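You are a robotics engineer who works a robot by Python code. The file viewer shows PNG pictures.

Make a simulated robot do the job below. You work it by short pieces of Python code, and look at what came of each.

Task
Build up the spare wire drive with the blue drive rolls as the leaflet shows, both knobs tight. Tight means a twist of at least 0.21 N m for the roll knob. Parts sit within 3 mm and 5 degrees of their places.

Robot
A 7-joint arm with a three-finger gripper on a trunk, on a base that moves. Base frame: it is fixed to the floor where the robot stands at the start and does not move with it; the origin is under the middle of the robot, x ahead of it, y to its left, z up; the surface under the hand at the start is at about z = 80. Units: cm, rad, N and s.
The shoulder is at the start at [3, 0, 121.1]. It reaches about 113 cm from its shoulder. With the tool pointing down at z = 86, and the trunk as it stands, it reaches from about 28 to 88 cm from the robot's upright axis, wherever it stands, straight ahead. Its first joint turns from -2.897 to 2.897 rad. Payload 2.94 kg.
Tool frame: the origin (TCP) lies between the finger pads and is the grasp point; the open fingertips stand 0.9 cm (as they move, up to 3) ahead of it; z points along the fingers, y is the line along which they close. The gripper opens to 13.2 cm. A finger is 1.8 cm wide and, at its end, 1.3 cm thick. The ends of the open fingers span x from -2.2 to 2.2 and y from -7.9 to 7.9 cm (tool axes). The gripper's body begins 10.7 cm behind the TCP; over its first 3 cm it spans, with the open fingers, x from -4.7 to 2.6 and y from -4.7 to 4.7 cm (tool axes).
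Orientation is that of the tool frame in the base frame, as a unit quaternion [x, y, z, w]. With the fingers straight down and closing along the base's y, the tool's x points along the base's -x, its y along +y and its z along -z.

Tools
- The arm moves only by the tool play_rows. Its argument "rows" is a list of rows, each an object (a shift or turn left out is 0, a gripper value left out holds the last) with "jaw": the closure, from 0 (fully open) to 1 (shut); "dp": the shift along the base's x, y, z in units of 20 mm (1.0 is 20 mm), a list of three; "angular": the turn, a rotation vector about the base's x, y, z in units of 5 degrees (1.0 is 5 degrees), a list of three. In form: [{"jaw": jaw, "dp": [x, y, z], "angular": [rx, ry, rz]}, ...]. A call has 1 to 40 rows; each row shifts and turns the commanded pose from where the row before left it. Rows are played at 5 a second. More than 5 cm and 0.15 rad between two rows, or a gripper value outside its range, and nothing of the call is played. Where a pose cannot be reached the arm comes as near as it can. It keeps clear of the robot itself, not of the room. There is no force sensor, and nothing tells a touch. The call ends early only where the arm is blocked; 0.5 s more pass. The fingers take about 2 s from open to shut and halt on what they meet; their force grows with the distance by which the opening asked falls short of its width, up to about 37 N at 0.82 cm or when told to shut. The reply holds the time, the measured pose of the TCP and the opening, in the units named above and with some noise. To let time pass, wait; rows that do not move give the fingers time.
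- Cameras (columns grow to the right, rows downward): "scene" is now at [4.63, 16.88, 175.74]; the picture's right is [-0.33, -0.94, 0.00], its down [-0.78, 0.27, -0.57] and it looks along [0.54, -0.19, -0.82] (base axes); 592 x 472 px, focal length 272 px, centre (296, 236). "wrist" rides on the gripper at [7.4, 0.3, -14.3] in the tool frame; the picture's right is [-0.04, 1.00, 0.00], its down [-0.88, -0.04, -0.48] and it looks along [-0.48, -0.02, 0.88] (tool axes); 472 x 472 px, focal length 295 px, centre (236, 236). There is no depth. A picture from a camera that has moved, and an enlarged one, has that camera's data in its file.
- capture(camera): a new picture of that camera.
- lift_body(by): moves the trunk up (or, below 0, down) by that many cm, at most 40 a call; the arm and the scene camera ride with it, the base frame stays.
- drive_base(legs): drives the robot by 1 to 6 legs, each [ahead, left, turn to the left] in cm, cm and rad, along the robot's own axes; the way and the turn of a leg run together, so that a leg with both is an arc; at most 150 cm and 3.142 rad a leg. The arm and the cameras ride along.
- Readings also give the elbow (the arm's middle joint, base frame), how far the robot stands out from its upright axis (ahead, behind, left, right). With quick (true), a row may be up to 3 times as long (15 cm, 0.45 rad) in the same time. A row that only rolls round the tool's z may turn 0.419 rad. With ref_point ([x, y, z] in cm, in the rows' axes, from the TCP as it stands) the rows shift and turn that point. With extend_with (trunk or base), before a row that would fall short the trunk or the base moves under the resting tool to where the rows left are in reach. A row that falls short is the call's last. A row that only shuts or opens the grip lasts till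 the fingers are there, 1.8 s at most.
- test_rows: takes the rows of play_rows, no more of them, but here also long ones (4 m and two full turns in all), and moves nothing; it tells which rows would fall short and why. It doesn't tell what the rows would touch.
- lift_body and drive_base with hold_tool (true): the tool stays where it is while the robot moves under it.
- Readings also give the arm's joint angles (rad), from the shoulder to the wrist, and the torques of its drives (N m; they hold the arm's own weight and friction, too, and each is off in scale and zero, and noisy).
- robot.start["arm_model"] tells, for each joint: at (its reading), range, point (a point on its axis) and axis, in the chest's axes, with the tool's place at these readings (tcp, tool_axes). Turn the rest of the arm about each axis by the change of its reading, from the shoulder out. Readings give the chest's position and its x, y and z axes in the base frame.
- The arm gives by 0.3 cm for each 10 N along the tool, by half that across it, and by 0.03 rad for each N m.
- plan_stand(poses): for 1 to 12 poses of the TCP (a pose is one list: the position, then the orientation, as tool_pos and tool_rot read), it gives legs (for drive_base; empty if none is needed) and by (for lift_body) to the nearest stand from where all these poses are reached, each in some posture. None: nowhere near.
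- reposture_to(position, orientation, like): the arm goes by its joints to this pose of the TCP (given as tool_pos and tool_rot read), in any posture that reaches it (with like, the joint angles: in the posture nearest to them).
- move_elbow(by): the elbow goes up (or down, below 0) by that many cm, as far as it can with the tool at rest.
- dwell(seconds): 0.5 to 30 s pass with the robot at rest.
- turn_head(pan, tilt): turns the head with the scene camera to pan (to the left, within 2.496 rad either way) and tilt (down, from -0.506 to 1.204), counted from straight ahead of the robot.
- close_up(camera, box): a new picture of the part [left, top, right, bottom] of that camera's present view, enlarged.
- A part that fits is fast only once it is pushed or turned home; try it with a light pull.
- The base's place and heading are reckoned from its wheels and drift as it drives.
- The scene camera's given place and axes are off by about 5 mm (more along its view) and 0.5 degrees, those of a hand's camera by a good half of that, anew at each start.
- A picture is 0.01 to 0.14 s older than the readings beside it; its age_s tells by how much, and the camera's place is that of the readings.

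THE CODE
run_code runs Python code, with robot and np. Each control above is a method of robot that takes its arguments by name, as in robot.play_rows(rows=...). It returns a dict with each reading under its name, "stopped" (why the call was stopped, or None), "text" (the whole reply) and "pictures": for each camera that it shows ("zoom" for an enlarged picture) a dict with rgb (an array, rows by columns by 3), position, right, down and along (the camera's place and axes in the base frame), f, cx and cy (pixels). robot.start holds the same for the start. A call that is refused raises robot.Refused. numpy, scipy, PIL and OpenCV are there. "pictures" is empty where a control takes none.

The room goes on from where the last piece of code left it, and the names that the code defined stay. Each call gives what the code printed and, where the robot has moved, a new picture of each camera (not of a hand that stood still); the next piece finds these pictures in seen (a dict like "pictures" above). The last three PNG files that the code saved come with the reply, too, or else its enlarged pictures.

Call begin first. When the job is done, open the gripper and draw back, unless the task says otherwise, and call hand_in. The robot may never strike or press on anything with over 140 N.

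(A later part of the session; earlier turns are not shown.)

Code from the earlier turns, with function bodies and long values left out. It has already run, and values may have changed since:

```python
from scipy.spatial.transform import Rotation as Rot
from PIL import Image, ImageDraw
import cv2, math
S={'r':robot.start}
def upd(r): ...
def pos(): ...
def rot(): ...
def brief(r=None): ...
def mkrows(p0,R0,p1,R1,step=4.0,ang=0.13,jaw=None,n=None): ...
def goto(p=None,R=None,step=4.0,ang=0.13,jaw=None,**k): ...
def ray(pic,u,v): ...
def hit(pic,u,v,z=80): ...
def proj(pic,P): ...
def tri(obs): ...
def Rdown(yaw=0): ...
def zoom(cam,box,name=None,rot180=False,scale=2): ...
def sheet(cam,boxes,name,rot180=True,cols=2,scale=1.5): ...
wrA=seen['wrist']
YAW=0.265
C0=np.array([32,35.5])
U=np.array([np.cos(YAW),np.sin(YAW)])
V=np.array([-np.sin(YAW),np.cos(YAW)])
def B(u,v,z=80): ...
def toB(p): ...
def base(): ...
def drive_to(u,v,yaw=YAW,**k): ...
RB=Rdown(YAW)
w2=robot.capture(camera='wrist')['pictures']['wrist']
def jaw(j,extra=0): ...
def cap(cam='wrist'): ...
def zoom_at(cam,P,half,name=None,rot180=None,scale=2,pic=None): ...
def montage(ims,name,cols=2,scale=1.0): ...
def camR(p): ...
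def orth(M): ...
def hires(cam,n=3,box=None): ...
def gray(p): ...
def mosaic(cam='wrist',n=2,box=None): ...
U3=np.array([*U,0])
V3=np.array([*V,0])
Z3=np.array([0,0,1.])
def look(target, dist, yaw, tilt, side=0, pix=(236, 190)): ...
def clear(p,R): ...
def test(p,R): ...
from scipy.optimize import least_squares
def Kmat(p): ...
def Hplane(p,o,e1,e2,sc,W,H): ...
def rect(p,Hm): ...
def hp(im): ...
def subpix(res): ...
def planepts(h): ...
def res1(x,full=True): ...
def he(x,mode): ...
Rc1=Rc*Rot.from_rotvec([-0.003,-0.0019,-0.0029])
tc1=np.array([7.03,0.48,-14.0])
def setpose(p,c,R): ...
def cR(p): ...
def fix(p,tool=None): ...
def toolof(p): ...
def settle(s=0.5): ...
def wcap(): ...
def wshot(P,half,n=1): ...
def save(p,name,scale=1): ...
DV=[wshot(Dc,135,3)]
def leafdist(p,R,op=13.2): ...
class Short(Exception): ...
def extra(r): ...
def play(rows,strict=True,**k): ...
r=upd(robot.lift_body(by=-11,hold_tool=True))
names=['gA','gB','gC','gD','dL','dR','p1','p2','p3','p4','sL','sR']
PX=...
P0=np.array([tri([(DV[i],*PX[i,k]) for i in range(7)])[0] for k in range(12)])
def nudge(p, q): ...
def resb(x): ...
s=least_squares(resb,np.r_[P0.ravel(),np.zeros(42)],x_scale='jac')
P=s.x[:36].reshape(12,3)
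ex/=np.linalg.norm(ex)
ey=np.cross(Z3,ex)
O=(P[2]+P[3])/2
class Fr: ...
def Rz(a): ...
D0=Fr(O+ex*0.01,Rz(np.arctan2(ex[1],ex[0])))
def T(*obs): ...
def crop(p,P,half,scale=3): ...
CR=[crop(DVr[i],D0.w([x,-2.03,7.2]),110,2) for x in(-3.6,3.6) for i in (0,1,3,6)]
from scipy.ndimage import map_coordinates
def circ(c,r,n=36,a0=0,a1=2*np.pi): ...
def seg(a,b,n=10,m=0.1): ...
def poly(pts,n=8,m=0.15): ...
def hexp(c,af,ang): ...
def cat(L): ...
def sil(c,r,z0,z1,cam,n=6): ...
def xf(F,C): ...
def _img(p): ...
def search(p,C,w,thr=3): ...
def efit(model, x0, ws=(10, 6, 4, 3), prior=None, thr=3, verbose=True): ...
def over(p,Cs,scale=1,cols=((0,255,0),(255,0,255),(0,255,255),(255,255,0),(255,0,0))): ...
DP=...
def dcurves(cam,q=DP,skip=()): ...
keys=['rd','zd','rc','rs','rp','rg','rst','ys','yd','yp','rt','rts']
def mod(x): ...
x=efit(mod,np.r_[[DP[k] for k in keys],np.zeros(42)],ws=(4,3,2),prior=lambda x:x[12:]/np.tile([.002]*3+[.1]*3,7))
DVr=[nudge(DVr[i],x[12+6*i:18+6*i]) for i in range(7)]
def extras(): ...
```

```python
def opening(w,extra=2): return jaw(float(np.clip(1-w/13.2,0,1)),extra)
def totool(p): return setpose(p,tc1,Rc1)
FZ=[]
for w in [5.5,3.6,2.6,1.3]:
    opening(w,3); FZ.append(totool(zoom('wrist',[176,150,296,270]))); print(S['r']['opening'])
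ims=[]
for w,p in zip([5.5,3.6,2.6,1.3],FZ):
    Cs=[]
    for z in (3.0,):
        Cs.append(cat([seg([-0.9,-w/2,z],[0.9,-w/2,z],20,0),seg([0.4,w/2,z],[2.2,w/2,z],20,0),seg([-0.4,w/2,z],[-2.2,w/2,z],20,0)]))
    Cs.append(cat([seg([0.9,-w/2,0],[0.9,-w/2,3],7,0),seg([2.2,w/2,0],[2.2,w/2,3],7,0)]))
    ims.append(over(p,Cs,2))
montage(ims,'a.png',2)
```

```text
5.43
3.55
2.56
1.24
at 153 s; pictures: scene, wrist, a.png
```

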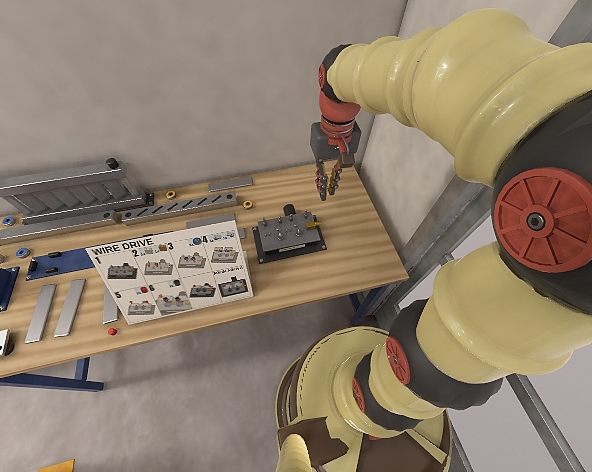

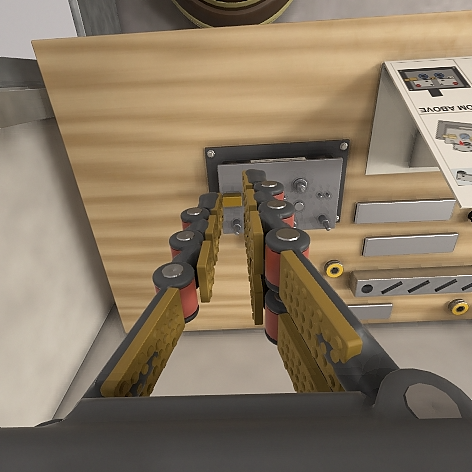

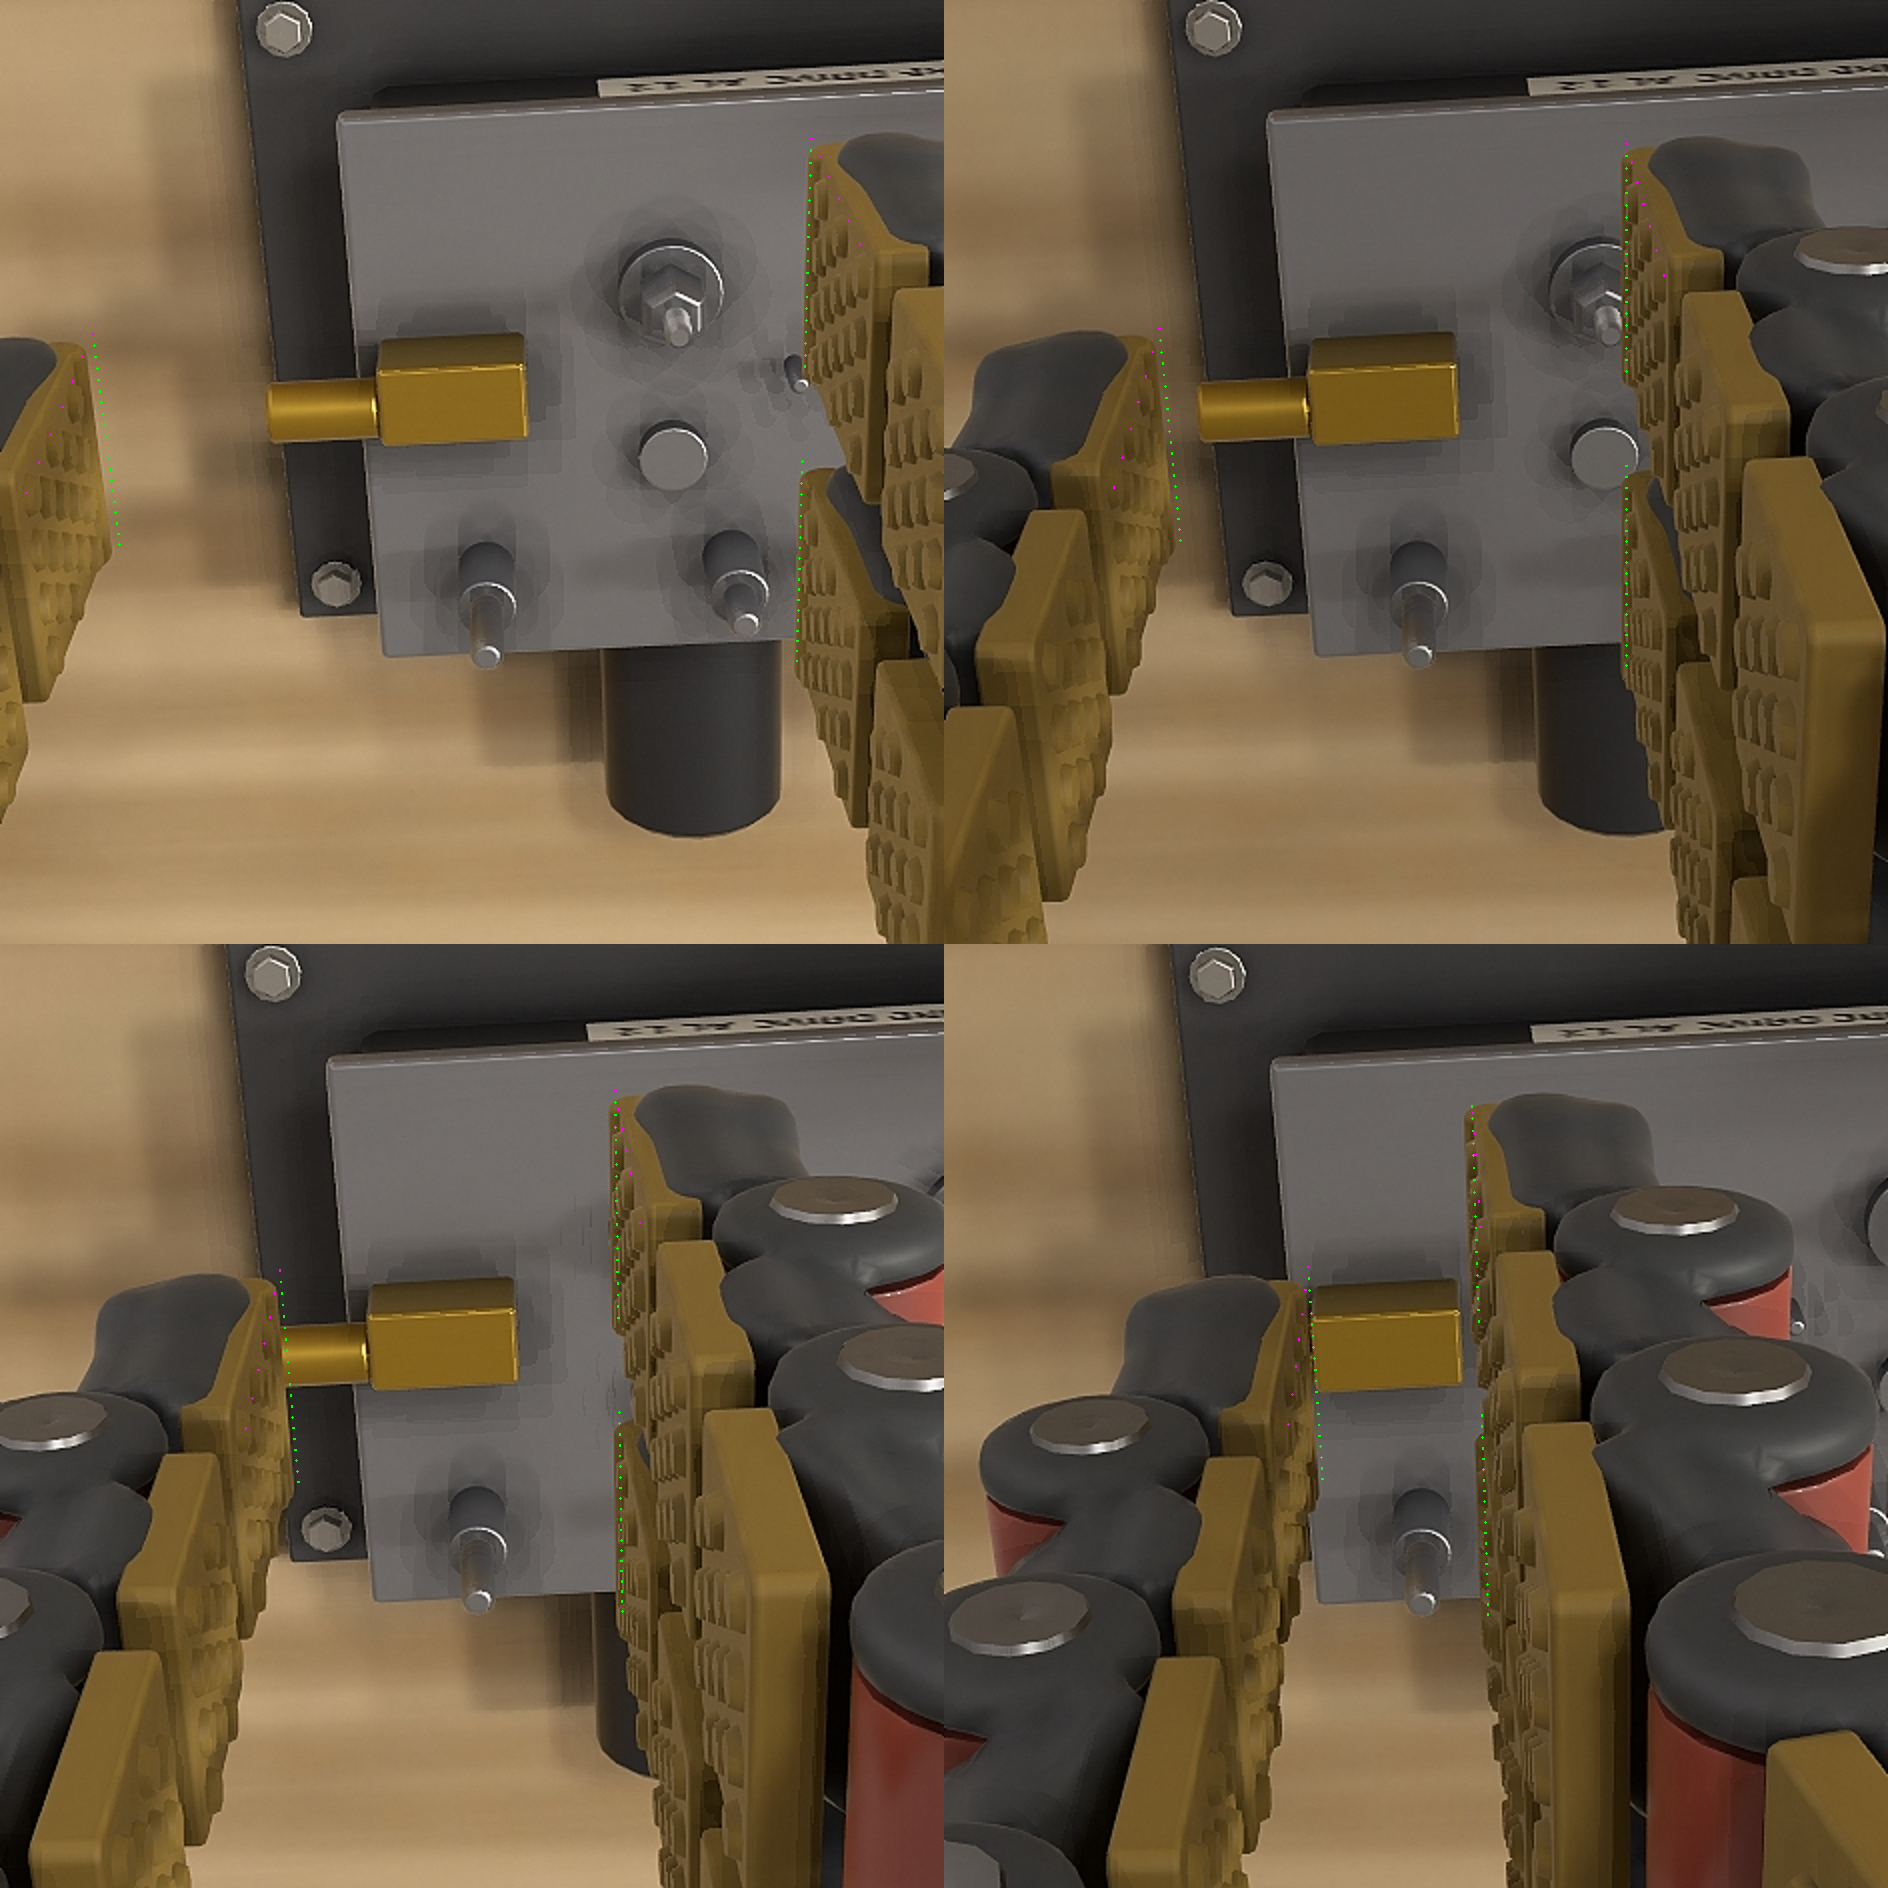

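```python
wa=fix(wrA,(np.array([47.58,-65.76,120.12]),Rot.from_quat([-0.101,0.995,-0.002,-0.001])))
a=hit(wa,231.3,276,81.3); b=hit(wa,122,286,81.3); print(toB(a),toB(b),np.linalg.norm(a-b))
exb=(b-a)/np.linalg.norm(b-a); print('drive yaw in first frame',np.arctan2(exb[1],exb[0])+np.pi/2)
DB=toB((a+b)/2)[:2]+[7.4,0]; print(DB)
def setbench(D):
    global YAW,C0,U,V,U3,V3,RB
    exd=D.R.apply([0,1,0]); YAW=float(np.arctan2(exd[1],exd[0]))
    U=np.array([np.cos(YAW),np.sin(YAW)]); V=np.array([-np.sin(YAW),np.cos(YAW)]); U3=np.r_[U,0];V3=np.r_[V,0]
    C0=D.o[:2]-DB[0]*U-DB[1]*V; RB=Rdown(YAW)
setbench(D0); print(C0,YAW,toB(base()[:2]))
def drive_to(u,v,yaw=None,**k):
    yaw=YAW if yaw is None else yaw
    x,y,h=base(); d=B(u,v)[:2]-[x,y]
    a=d@[np.cos(h),np.sin(h)]; l=d@[-np.sin(h),np.cos(h)]
    legs=[]
    if np.hypot(a,l)>0.3: legs.append([float(a),float(l),0.0])
    if abs(yaw-h)>0.02: legs.append([0.0,0.0,float(yaw-h)])
    r=upd(robot.drive_base(legs=legs,**k)); 
    print('base',r['robot x, y, heading'],toB(r['robot x, y, heading'][:2]),r['stopped'],extra(r)); return r
opening(13.2)
r=goto(B(10,-124,120),RB)
r=drive_to(-32,-40)
r=goto(B(16,-22,116),RB); settle(); L1=wshot(B(36,-14,85),125,2); save(L1,'a.png',1.5)
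```

```text
[  19.97 -106.34   81.3 ] [  20.23 -131.13   81.3 ] 24.792621722023902
drive yaw in first frame 0.27531474431783964
[  27.5  -118.73]
[30.95 33.11] 0.2814871770292075 [ -33.27 -124.46    0.  ]
base [11.79, -11.22, 0.267] [-30.72 -37.26   0.  ] None []
at 164 s; pictures: scene, wrist, a.png
```

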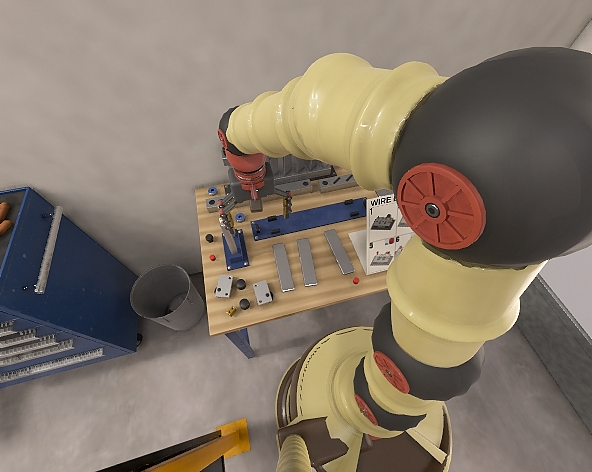

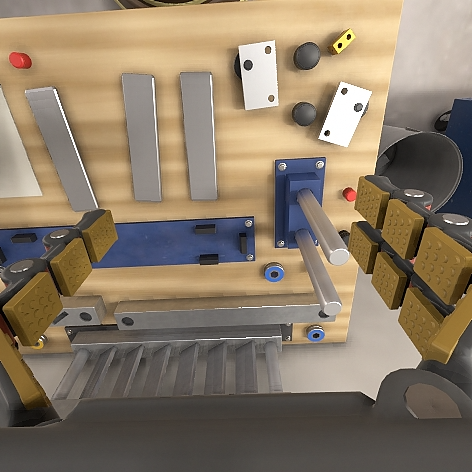

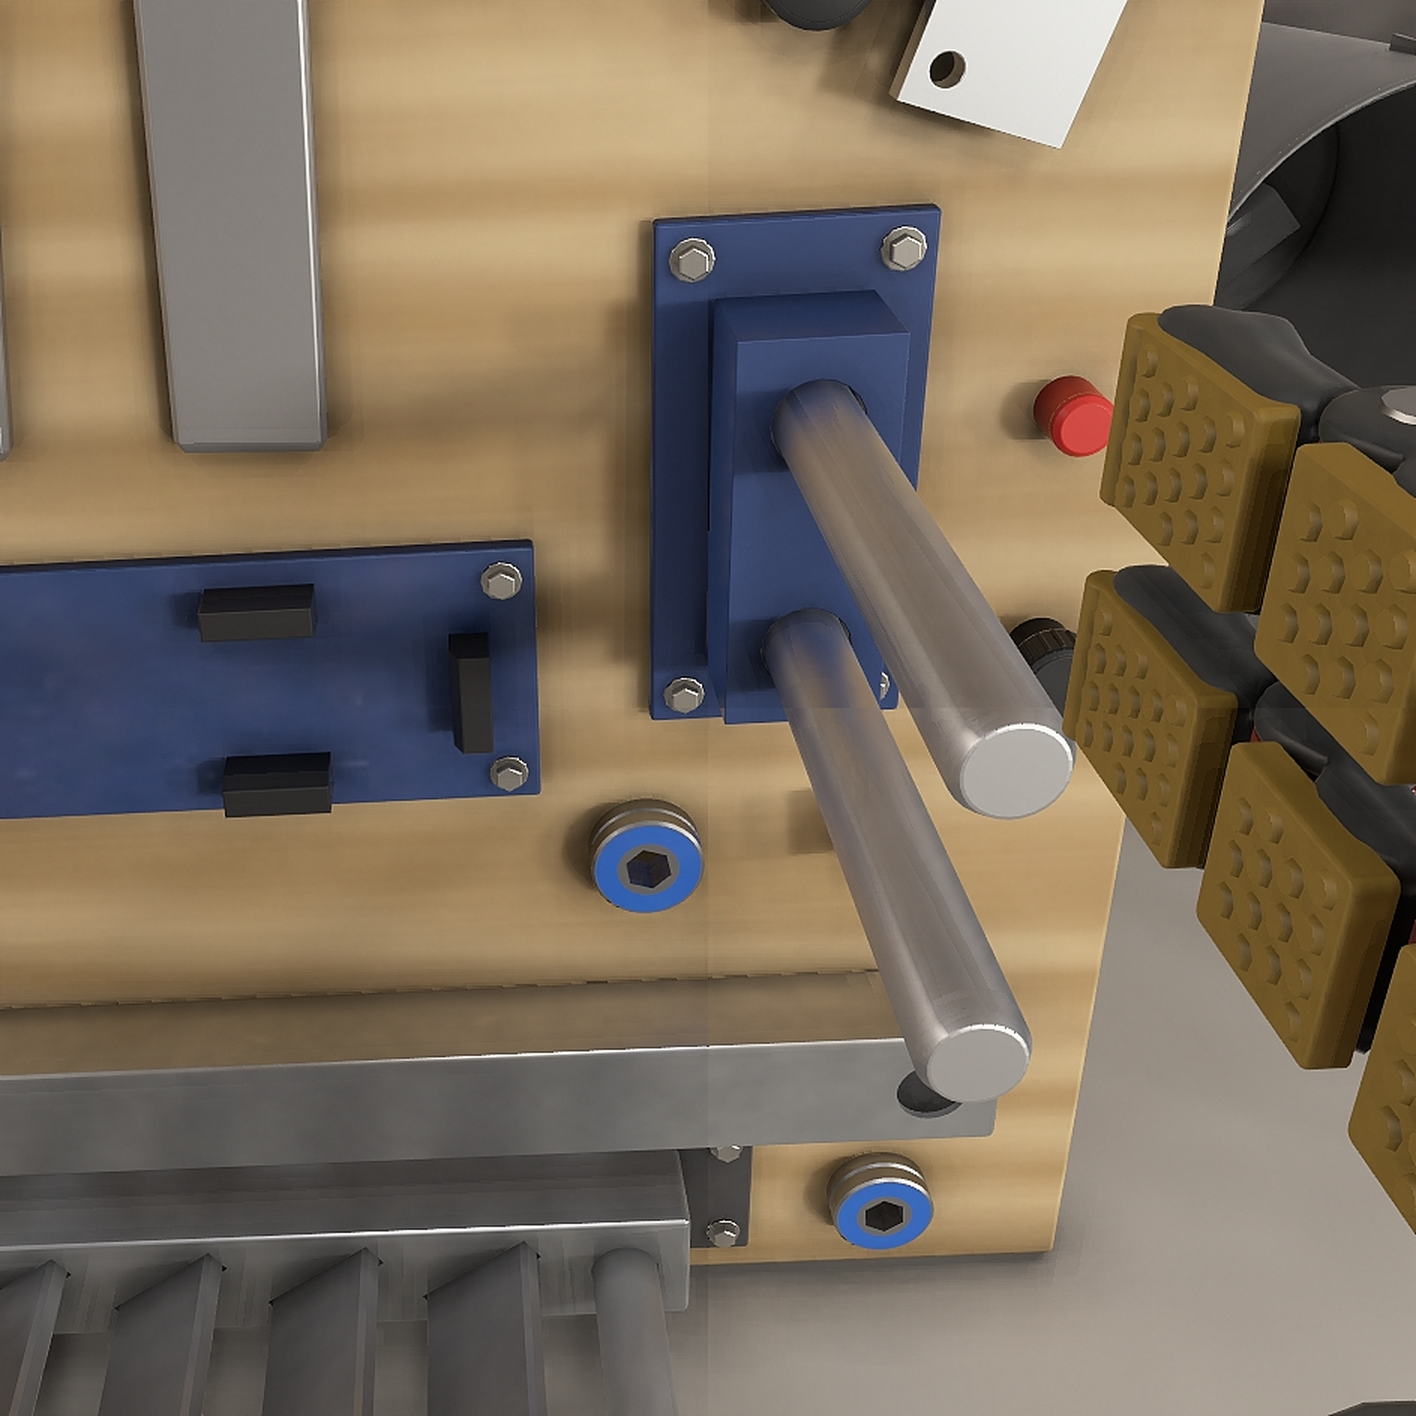

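```python
r=goto(B(16,-22,121),RB)
r=goto(B(34,-3,121),RB); settle(); L2=wshot(B(40,-14,85),125,2); save(L2,'a.png',1.5)
```

```text
at 168 s; pictures: scene, wrist, a.png
```

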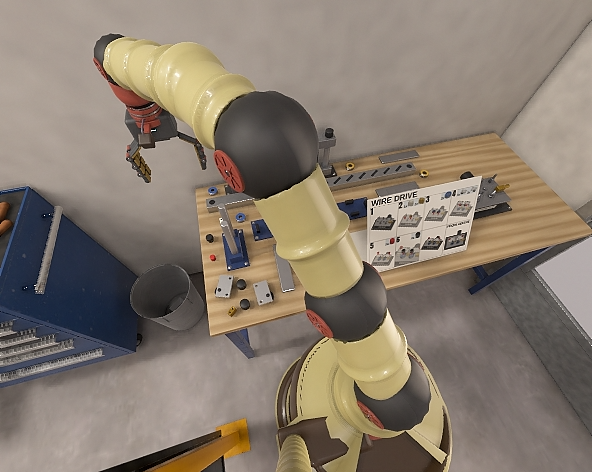

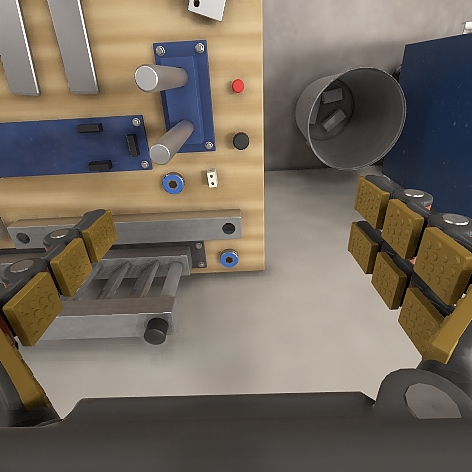

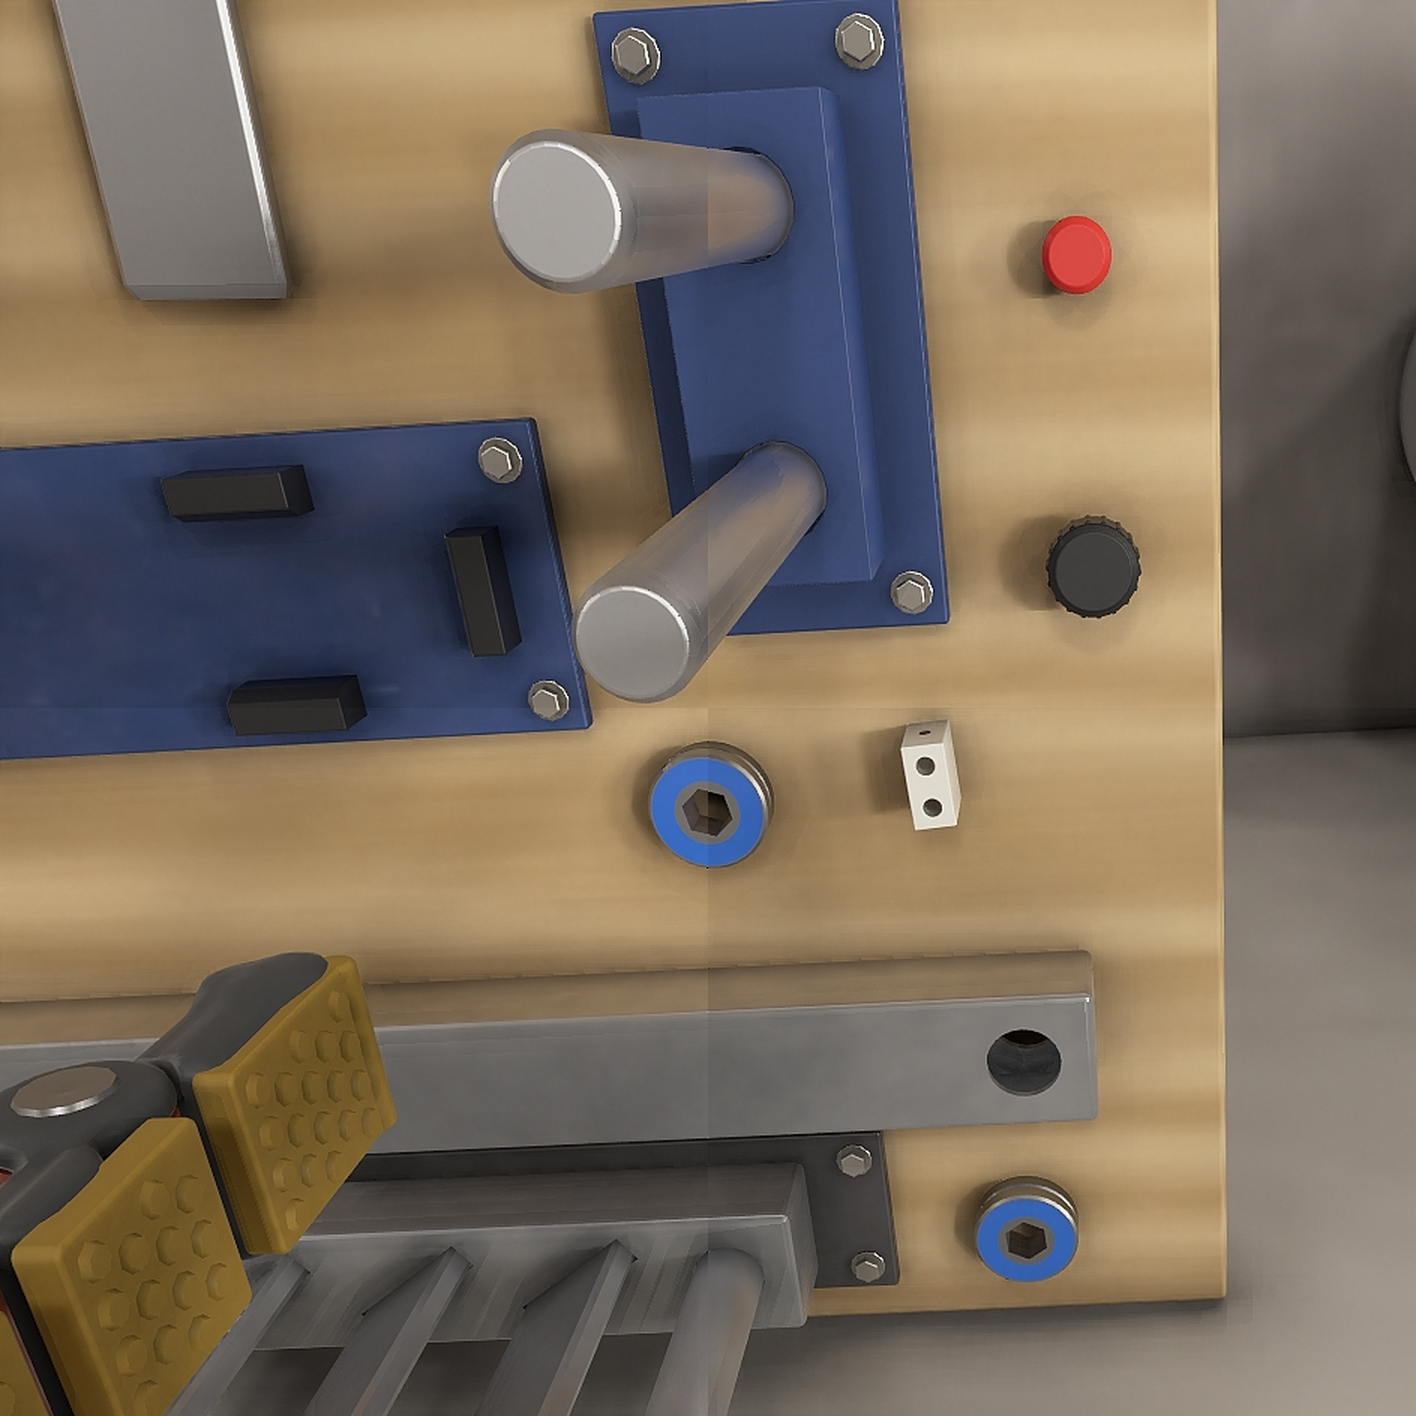

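```python
def T2(a,b):
    P,e=tri([(L1,a[0]/1.5,a[1]/1.5),(L2,b[0]/1.5,b[1]/1.5)]); return toB(P),np.round(np.abs(e).max(),1)
print('rod1',T2((1017,770),(558,211))); print('rod2',T2((977,1063),(634,643)))
print('roll1',T2((648,869),(707,813))); print('roll2',T2((884,1215),(1026,1240)))
print('boltA',T2((693,262),(634,54)),'boltB',T2((906,249),(860,39)))
print('red',T2((1081,423),(1077,255)))
print('bar corner',T2((992,1136),(1096,1117)),'hole',T2((929,1094),(1024,1062)))
print('bench corner',T2((1053,1250),(1225,1297)))
print('frame base corner',T2((688,1219),(786,1216)))
for n,uv,z in [('white',(929,786),82.4),('knob',(1093,571),82.5),('bar near',(1088,996),83),('plate corner',(590,727),80.6),('holder corner',(947,623),80.6)]: print(n,toB(hit(L2,uv[0]/1.5,uv[1]/1.5,z)))
a=wcap()
print('frame cap',toB(tri([(a,155,334),(fix(w2,(np.array([59.56,30.41,121.95]),Rot.from_quat([-0.132,0.991,-0.002,0.001]))),205,367)])[0]))
o,d=ray(a,155,334); 
for z in (98,100,102,104): print(z,toB(hit(a,155,334,z)),toB(hit(a,173,335,z-2)))
print(toB(hit(L2,728/1.5,1275/1.5,83.6)))
```

```text
rod1 (array([ 26.72, -11.1 , 103.29]), np.float64(0.5))
rod2 (array([ 33.95, -11.04, 103.27]), np.float64(0.1))
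roll1 (array([ 44.37, -15.3 ,  81.77]), np.float64(0.2))
roll2 (array([61.68, -5.65, 81.82]), np.float64(0.2))
boltA (array([ 22.97, -14.25,  81.29]), np.float64(0.3)) boltB (array([22.9 , -8.04, 81.21]), np.float64(0.2))
red (array([28.41, -2.34, 81.59]), np.float64(0.1))
bar corner (array([55.13, -2.8 , 84.25]), np.float64(0.1)) hole (array([52.96, -5.24, 84.19]), np.float64(1.2))
bench corner (array([65.72,  2.05, 80.3 ]), np.float64(0.4))
frame base corner (array([ 58.33, -13.94,  84.81]), np.float64(0.5))
white [43.58 -7.79 82.4 ]
knob [37.01 -2.2  82.5 ]
bar near [51.06 -2.9  83.  ]
plate corner [ 41.64 -19.03  80.6 ]
holder corner [38.79 -6.94 80.6 ]
frame cap [ 62.62 -17.48 102.14]
98 [ 66.03 -18.56  98.  ] [ 68.53 -16.14  96.  ]
100 [ 63.92 -17.7  100.  ] [ 66.4  -15.44  98.  ]
102 [ 61.82 -16.83 102.  ] [ 64.28 -14.74 100.  ]
104 [ 59.71 -15.97 104.  ] [ 62.15 -14.05 102.  ]
[ 61.6  -16.73  83.6 ]
at 168 s; pictures: none, as the robot has not moved
```

```python
C0=C0+2.2*V
def Ry(yaw,tilt=0): return Rot.from_euler('z',YAW+yaw)*Rot.from_euler('y',-tilt)*Rot.from_quat([0,1,0,0])
def curyaw():
    x=rot().apply([-1,0,0]); return (np.arctan2(x[1],x[0])-YAW+np.pi)%(2*np.pi)-np.pi
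def spin(d,per=0.35):
    n=max(1,int(np.ceil(abs(d)/per))); ax=-rot().apply([0,0,1])
    return play([{'angular':list(map(float,ax*d/n/np.radians(5)))} for _ in range(n)])
opening(4.0)
r=goto(B(40,-10,116),RB); print(r['joint angles'])
r=spin(np.pi-0.03); print(r['joint angles'])
r=goto(B(43.6,-10,108),Ry(np.pi-0.03)); settle(); print(S['r']['text'])
W1=wshot(B(43.6,-10,81.5),40); save(W1,'a.png',2)
```

```text
[-0.428, 0.782, -0.15, 1.216, 0.0, 1.283, 0.419]
[-0.426, 0.749, -0.082, 1.178, 0.002, 1.293, -2.698]
t: 177.0
tool_pos: [75.08, 37.73, 107.98]
tool_rot: [0.992, 0.127, 0.001, -0.002]
opening: 4.01
joint angles: [-0.407, 0.864, -0.047, 1.108, 0.003, 1.204, -2.719]
joint torques: [1.27, -36.26, -23.85, -13.52, -0.01, 0.03, 0.12]
elbow: [42.88, 11.74, 146.16]
trunk travel left (down, up): [-25.6, 28.4]
robot x, y, heading: [11.81, -11.26, 0.267]
stands out: [83.6, 28.1, 36.2, 27.0]
chest position: [12.58, -10.99, 119.14]
chest axes: [[0.9638, 0.2666, -0.0064], [-0.2667, 0.9638, -0.0034], [0.0052, 0.005, 1.0]]
head pan, tilt: [-0.25, 1.0]
at 177 s; pictures: scene, wrist, a.png
```

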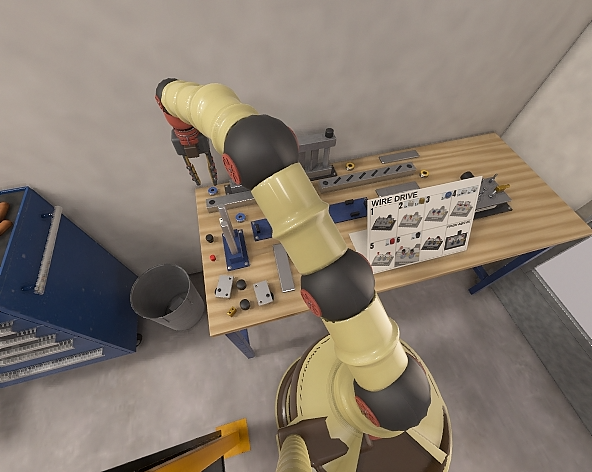

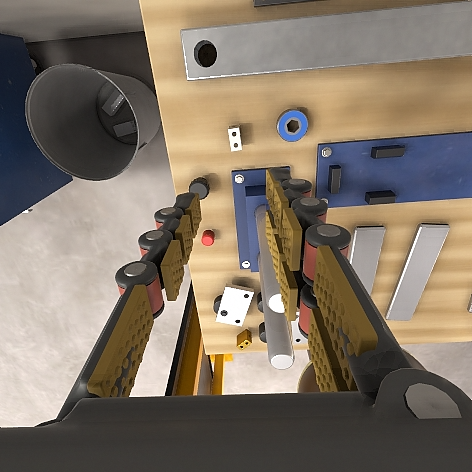

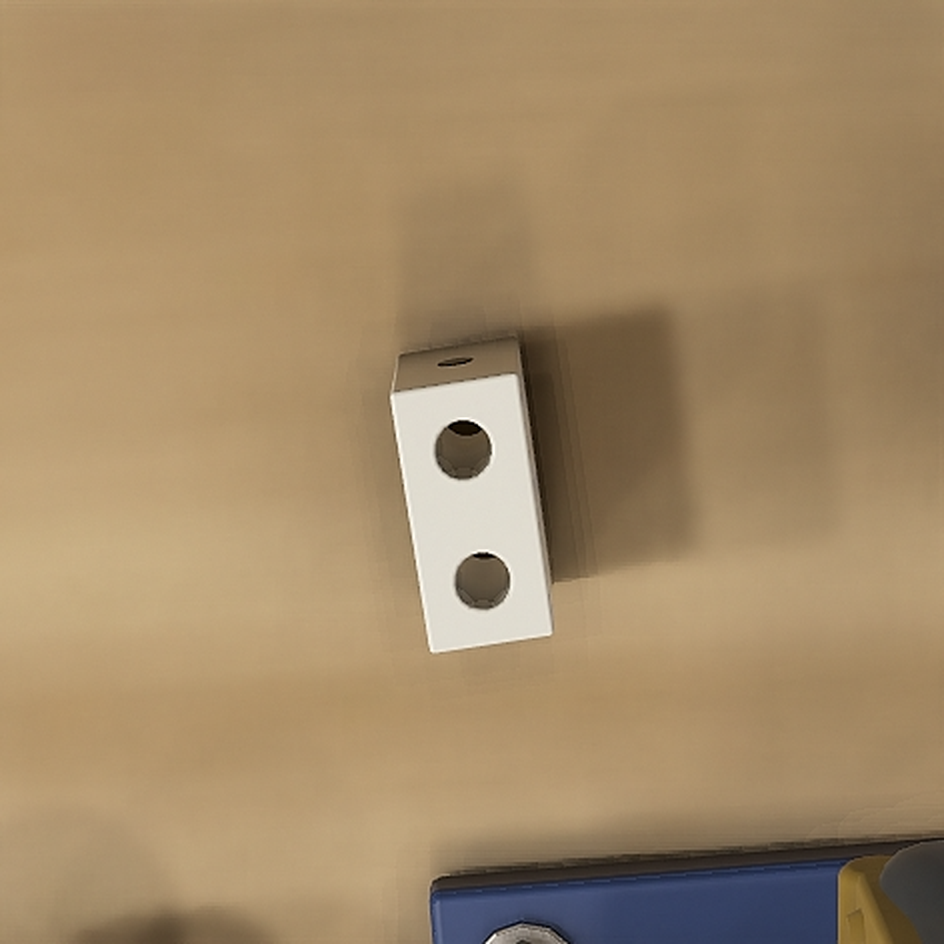

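```python
def boxcurves(lo,hi,cam,n=12,m=0.12,bottom=True):
    lo=np.array(lo,float);hi=np.array(hi,float); L=[]
    vis=lambda ax,s:(cam[ax]>hi[ax]) if s else (cam[ax]<lo[ax])
    for ax in range(3):
        o=[a for a in range(3) if a!=ax]
        for s0 in(0,1):
            for s1 in(0,1):
                if vis(o[0],s0) or vis(o[1],s1):
                    if not bottom and ax!=2 and s1==0: continue
                    a=lo.copy(); a[o[0]]=(lo,hi)[s0][o[0]]; a[o[1]]=(lo,hi)[s1][o[1]]; b=a.copy(); b[ax]=hi[ax]
                    L.append(seg(a,b,n,m))
    return cat(L)
GP=dict(L=2.8,W=1.3,H=2.4,r=0.3)
def gcurves(cam,g=GP):
    return cat([boxcurves([-g['L']/2,-g['W']/2,0],[g['L']/2,g['W']/2,g['H']],cam),circ([0.7,0,g['H']],g['r'],24),circ([-0.7,0,g['H']],g['r'],24)])
def place(F,fn,p): return xf(F,fn(F.l(p['position'])))
r=goto(B(43.6,-10,96),Ry(np.pi-0.03),step=2.5); settle()
W2=wshot(B(43.6,-10,81.5),40)
h1=hit(W1,463/2,450/2,82.4);h2=hit(W1,483/2,581/2,82.4); c=(h1+h2)/2; ang=np.arctan2(*(h1-h2)[1::-1]); print(toB(c),ang-YAW,np.linalg.norm(h1-h2))
pics=[L2,W1,W2]
def mod(x):
    F=Fr([x[0],x[1],80],Rz(x[2])); g=dict(zip('LWHr',x[3:7])); out=[]
    for i,p in enumerate(pics):
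        q=nudge(p,x[7+6*i:13+6*i]); out.append((q,place(F,lambda cam:gcurves(cam,g),q)))
    return out
for p in pics:_img(p)
x=efit(mod,np.r_[c[:2],ang,2.8,1.3,2.4,0.3,np.zeros(18)],ws=(12,8,4,3,2),prior=lambda x:x[7:]/np.tile([.001]*3+[.05]*3,3)*0.3)
print(toB([x[0],x[1],80]),x[2]-YAW,np.round(x[3:7],3).tolist(),x[7:].reshape(3,6)*[1000,1000,1000,1,1,1])
M=mod(x); montage([over(crop(q,C[0].mean(0),h,s),[C]) for (q,C),h,s in zip(M,(60,120,160),(6,3,2))],'a.png',3)
```

```text
[43.3  -9.99 82.4 ] 0.08496074577425533 1.4082429496260034
  efit n=382/468 med=0.19 in1=0.92
[43.43 -9.87 80.  ] 0.07135914198372895 [2.777, 1.375, 2.789, 0.305] [[ 1.15  1.01 -0.79 -0.04  0.03 -0.01]
 [ 3.5   0.66  1.21  0.05  0.06  0.04]
 [ 4.08  0.83 -0.32 -0.01 -0.09 -0.02]]
at 179 s; pictures: scene, wrist
```

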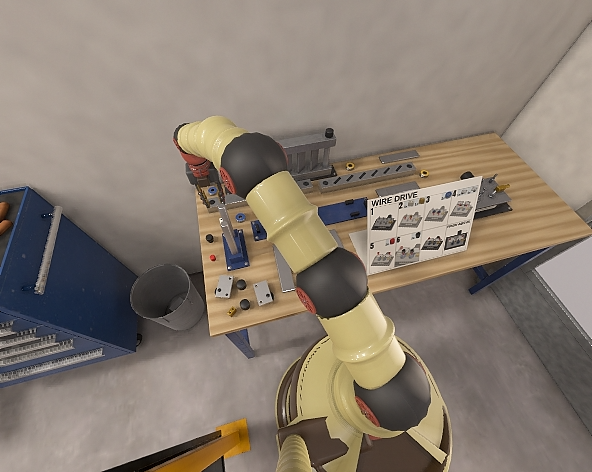

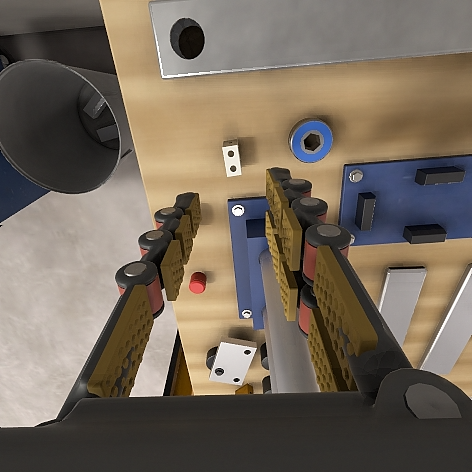

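```python
def mod(x):
    F=Fr([x[0],x[1],x[-1]],Rz(x[2])); g=dict(zip('LWHr',x[3:7])); out=[]
    for i,p in enumerate(pics):
        q=nudge(p,x[7+6*i:13+6*i]); out.append((q,place(F,lambda cam:gcurves(cam,g),q)))
    return out
x=efit(mod,np.r_[x[:25],80.2],ws=(8,4,3,2),prior=lambda x:x[7:25]/np.tile([.001]*3+[.05]*3,3)*0.3)
print(toB([x[0],x[1],x[-1]]),x[2]-YAW,np.round(x[3:7],3).tolist(),x[7:25].reshape(3,6)*[1000,1000,1000,1,1,1])
M=mod(x); montage([over(crop(q,C[0].mean(0),h,s),[C]) for (q,C),h,s in zip(M,(50,100,150),(6,3,2))],'a.png',3)
```

```text
efit n=385/468 med=0.17 in1=0.92
[43.44 -9.86 79.98] 0.07247603259274171 [2.777, 1.375, 2.797, 0.304] [[ 1.24  1.07 -0.75 -0.05  0.04 -0.  ]
 [ 4.12  0.77  0.68  0.05  0.04  0.02]
 [ 3.87  0.69  0.19 -0.01 -0.08 -0.02]]
at 179 s; pictures: a.png
```

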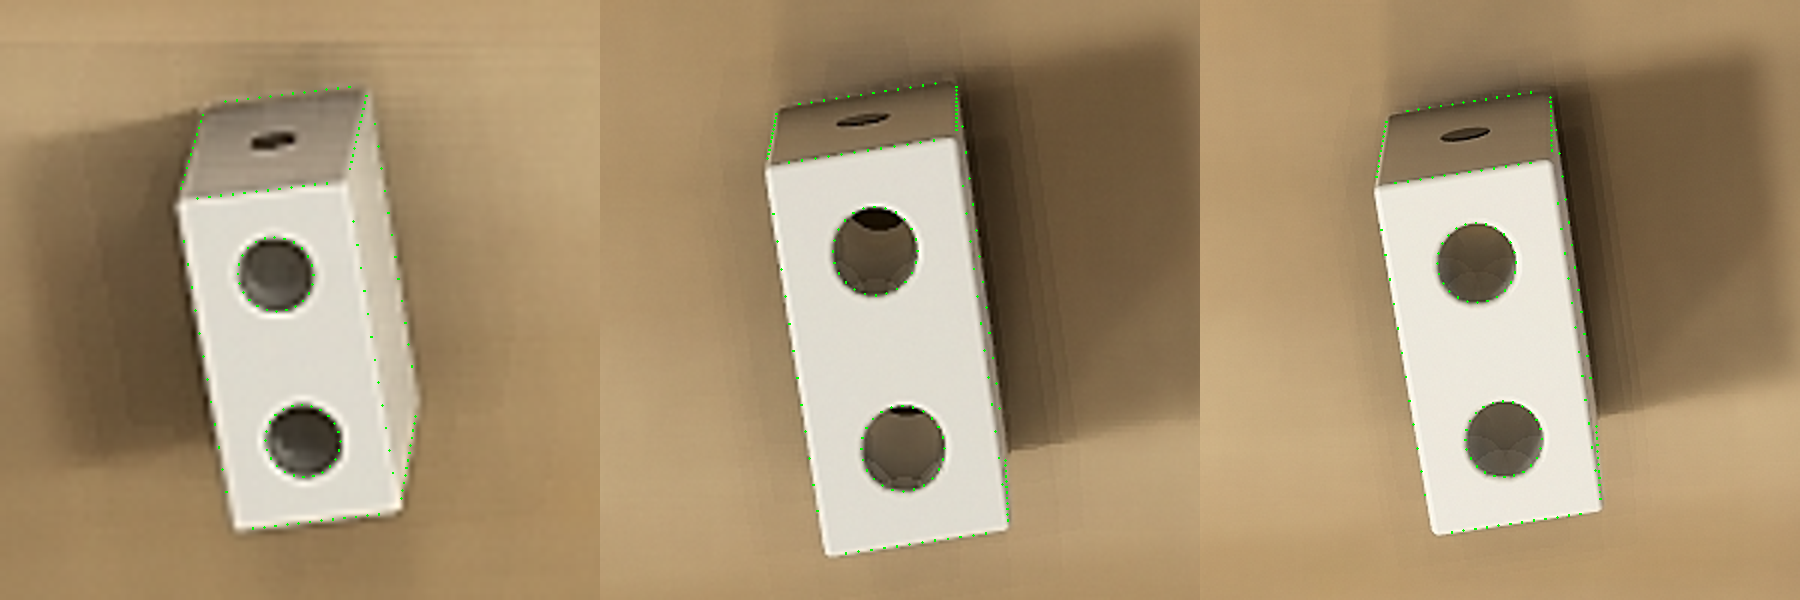

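```python
GP=dict(L=2.778,W=1.376,H=2.8,r=0.304)
def fit(p,F0,fn,sig=(1,1,0.08,0.002,0.002,0.2),ws=(14,8,4,3,2),thr=3,verbose=True):
    # sig: prior sd of x,y,z (cm) and rx,ry,rz (rad) in the picture's frame
    _img(p); sig=np.array(sig,float)
    mk=lambda x:Fr(F0.o+x[:3],Rot.from_rotvec(x[3:])*F0.R)
    x=efit(lambda x:[(p,place(mk(x),fn,p))],np.zeros(6),ws,prior=lambda x:x/sig*0.5,thr=thr,verbose=verbose)
    return mk(x)
def TF(p): return Fr(*toolof(p))
def rel(dp=(0,0,0),rv=(0,0,0),step=2.0,ang=0.1,jaw=None,**k):
    return play(mkrows(np.zeros(3),Rot.identity(),np.array(dp,float),Rot.from_rotvec(rv),step,ang,jaw),**k)
def moveto(Tcur,Tgt,**k): return rel(Tgt.o-Tcur.o,(Tgt.R*Tcur.R.inv()).as_rotvec(),**k)
def show(p,Fs,name='a.png',P=None,half=None,scale=2):
    q=crop(p,P,half,scale) if P is not None else p
    im=over(q,[place(F,fn,q) for F,fn in Fs],1 if P is not None else scale)
    if name: im.save(name)
    return im
def yawof(R,ax=(1,0,0)):
    e=R.apply(ax); return np.arctan2(e[1],e[0])
def down_x(a): return Rdown(a+np.pi)   # tool x points along world angle a
Fg=Fr([x[0],x[1],80],Rz(x[2]))
Fg=fit(W2,Fg,gcurves); print(Fg)
Tg=Fr(Fg.w([0,0,7.5]),down_x(yawof(Fg.R)))
moveto(TF(W2),Tg); settle(); print(S['r']['joint angles'])
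W3=wshot(Fg.w([0,0,2]),40); Fg=fit(W3,Fg,gcurves); print(TF(W3).inv()*Fg); show(W3,[(Fg,gcurves)])
s=zoom_at('scene',pos()+[0,0,10],40,'b.png')
```

```text
efit n=100/156 med=0.25 in1=0.87
Fr([74.78, 37.838, 80.222], zyx deg [20.76, -0.07, 0.15])
[-0.408, 1.031, 0.086, 1.105, 0.009, 0.911, -2.829]
  efit n=74/132 med=0.24 in1=0.89
Fr([-0.055, 0.144, 7.254], zyx deg [-0.14, 0.29, 179.75])
at 181 s; pictures: scene, wrist, a.png, b.png
```

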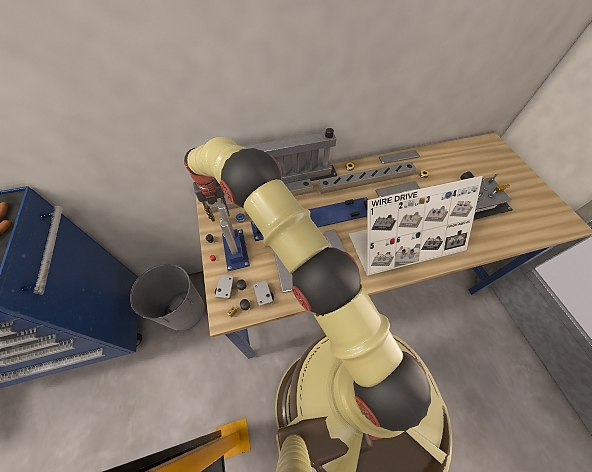

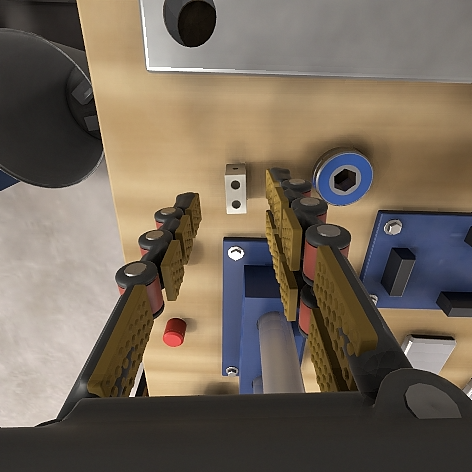

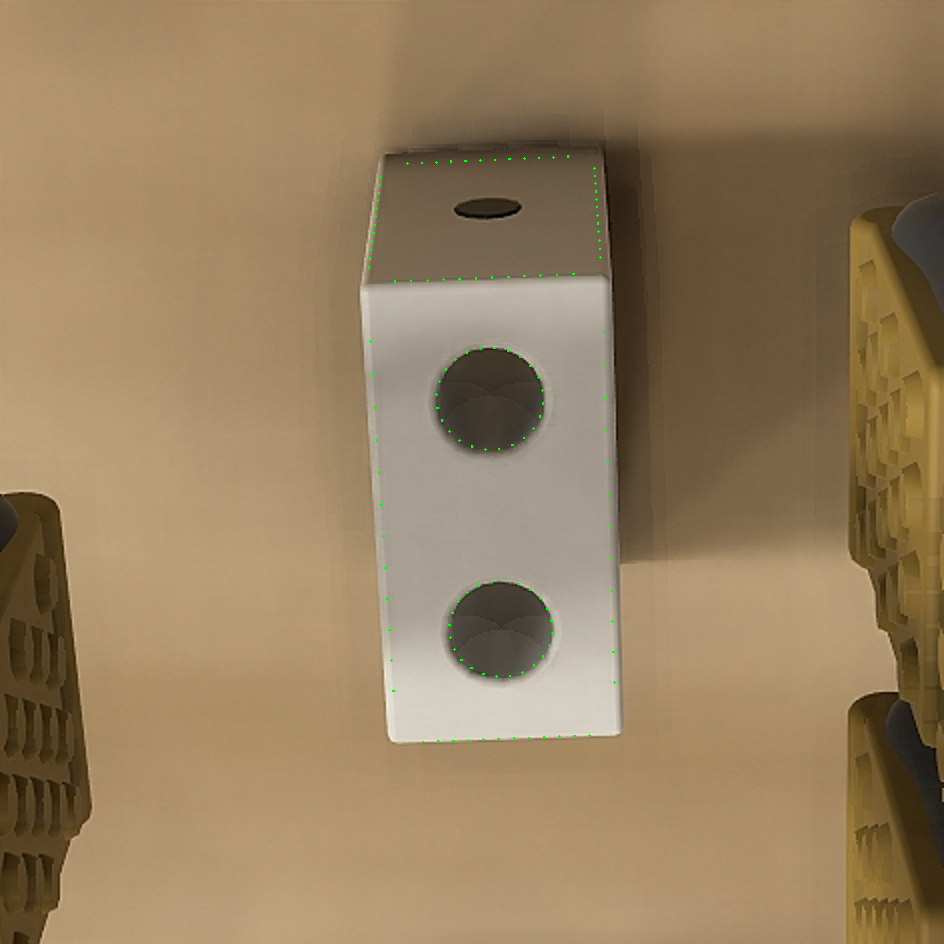

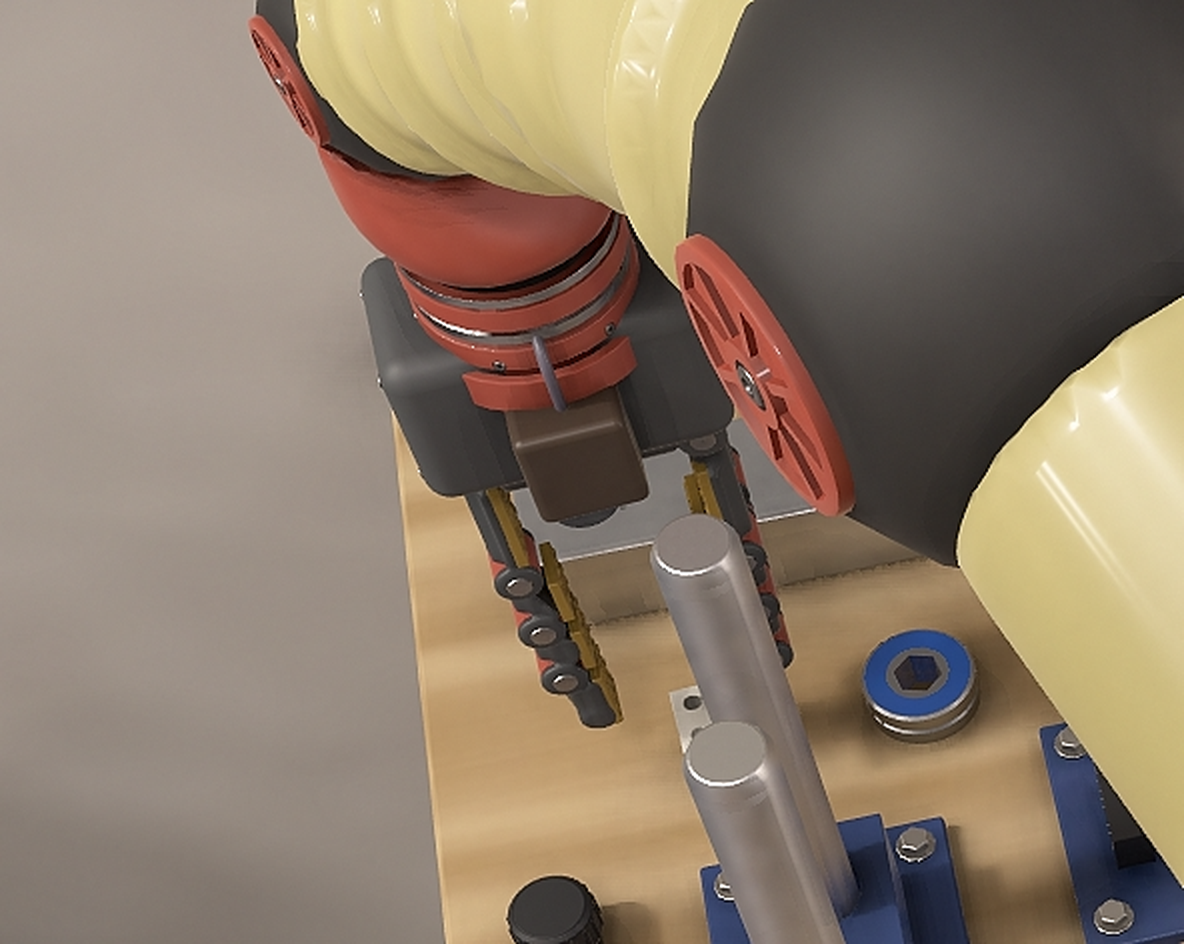

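```python
def gcurves(cam,g=None):
    g=g or GP
    return cat([boxcurves([-g['L']/2,-g['W']/2,0],[g['L']/2,g['W']/2,g['H']],cam),circ([0.7,0,g['H']],g['r'],24),circ([-0.7,0,g['H']],g['r'],24)])
GP.update(L=2.785,W=1.385)
Fg=fit(W3,Fr([Fg.o[0],Fg.o[1],80],Rz(yawof(Fg.R))),gcurves); print(Fg,TF(W3).inv()*Fg); show(W3,[(Fg,gcurves)])
```

```text
efit n=101/132 med=0.14 in1=0.97
Fr([74.798, 37.705, 79.974], zyx deg [20.56, -0.27, -0.01]) Fr([-0.031, 0.154, 7.591], zyx deg [0.15, 0.36, 179.61])
at 181 s; pictures: a.png
```

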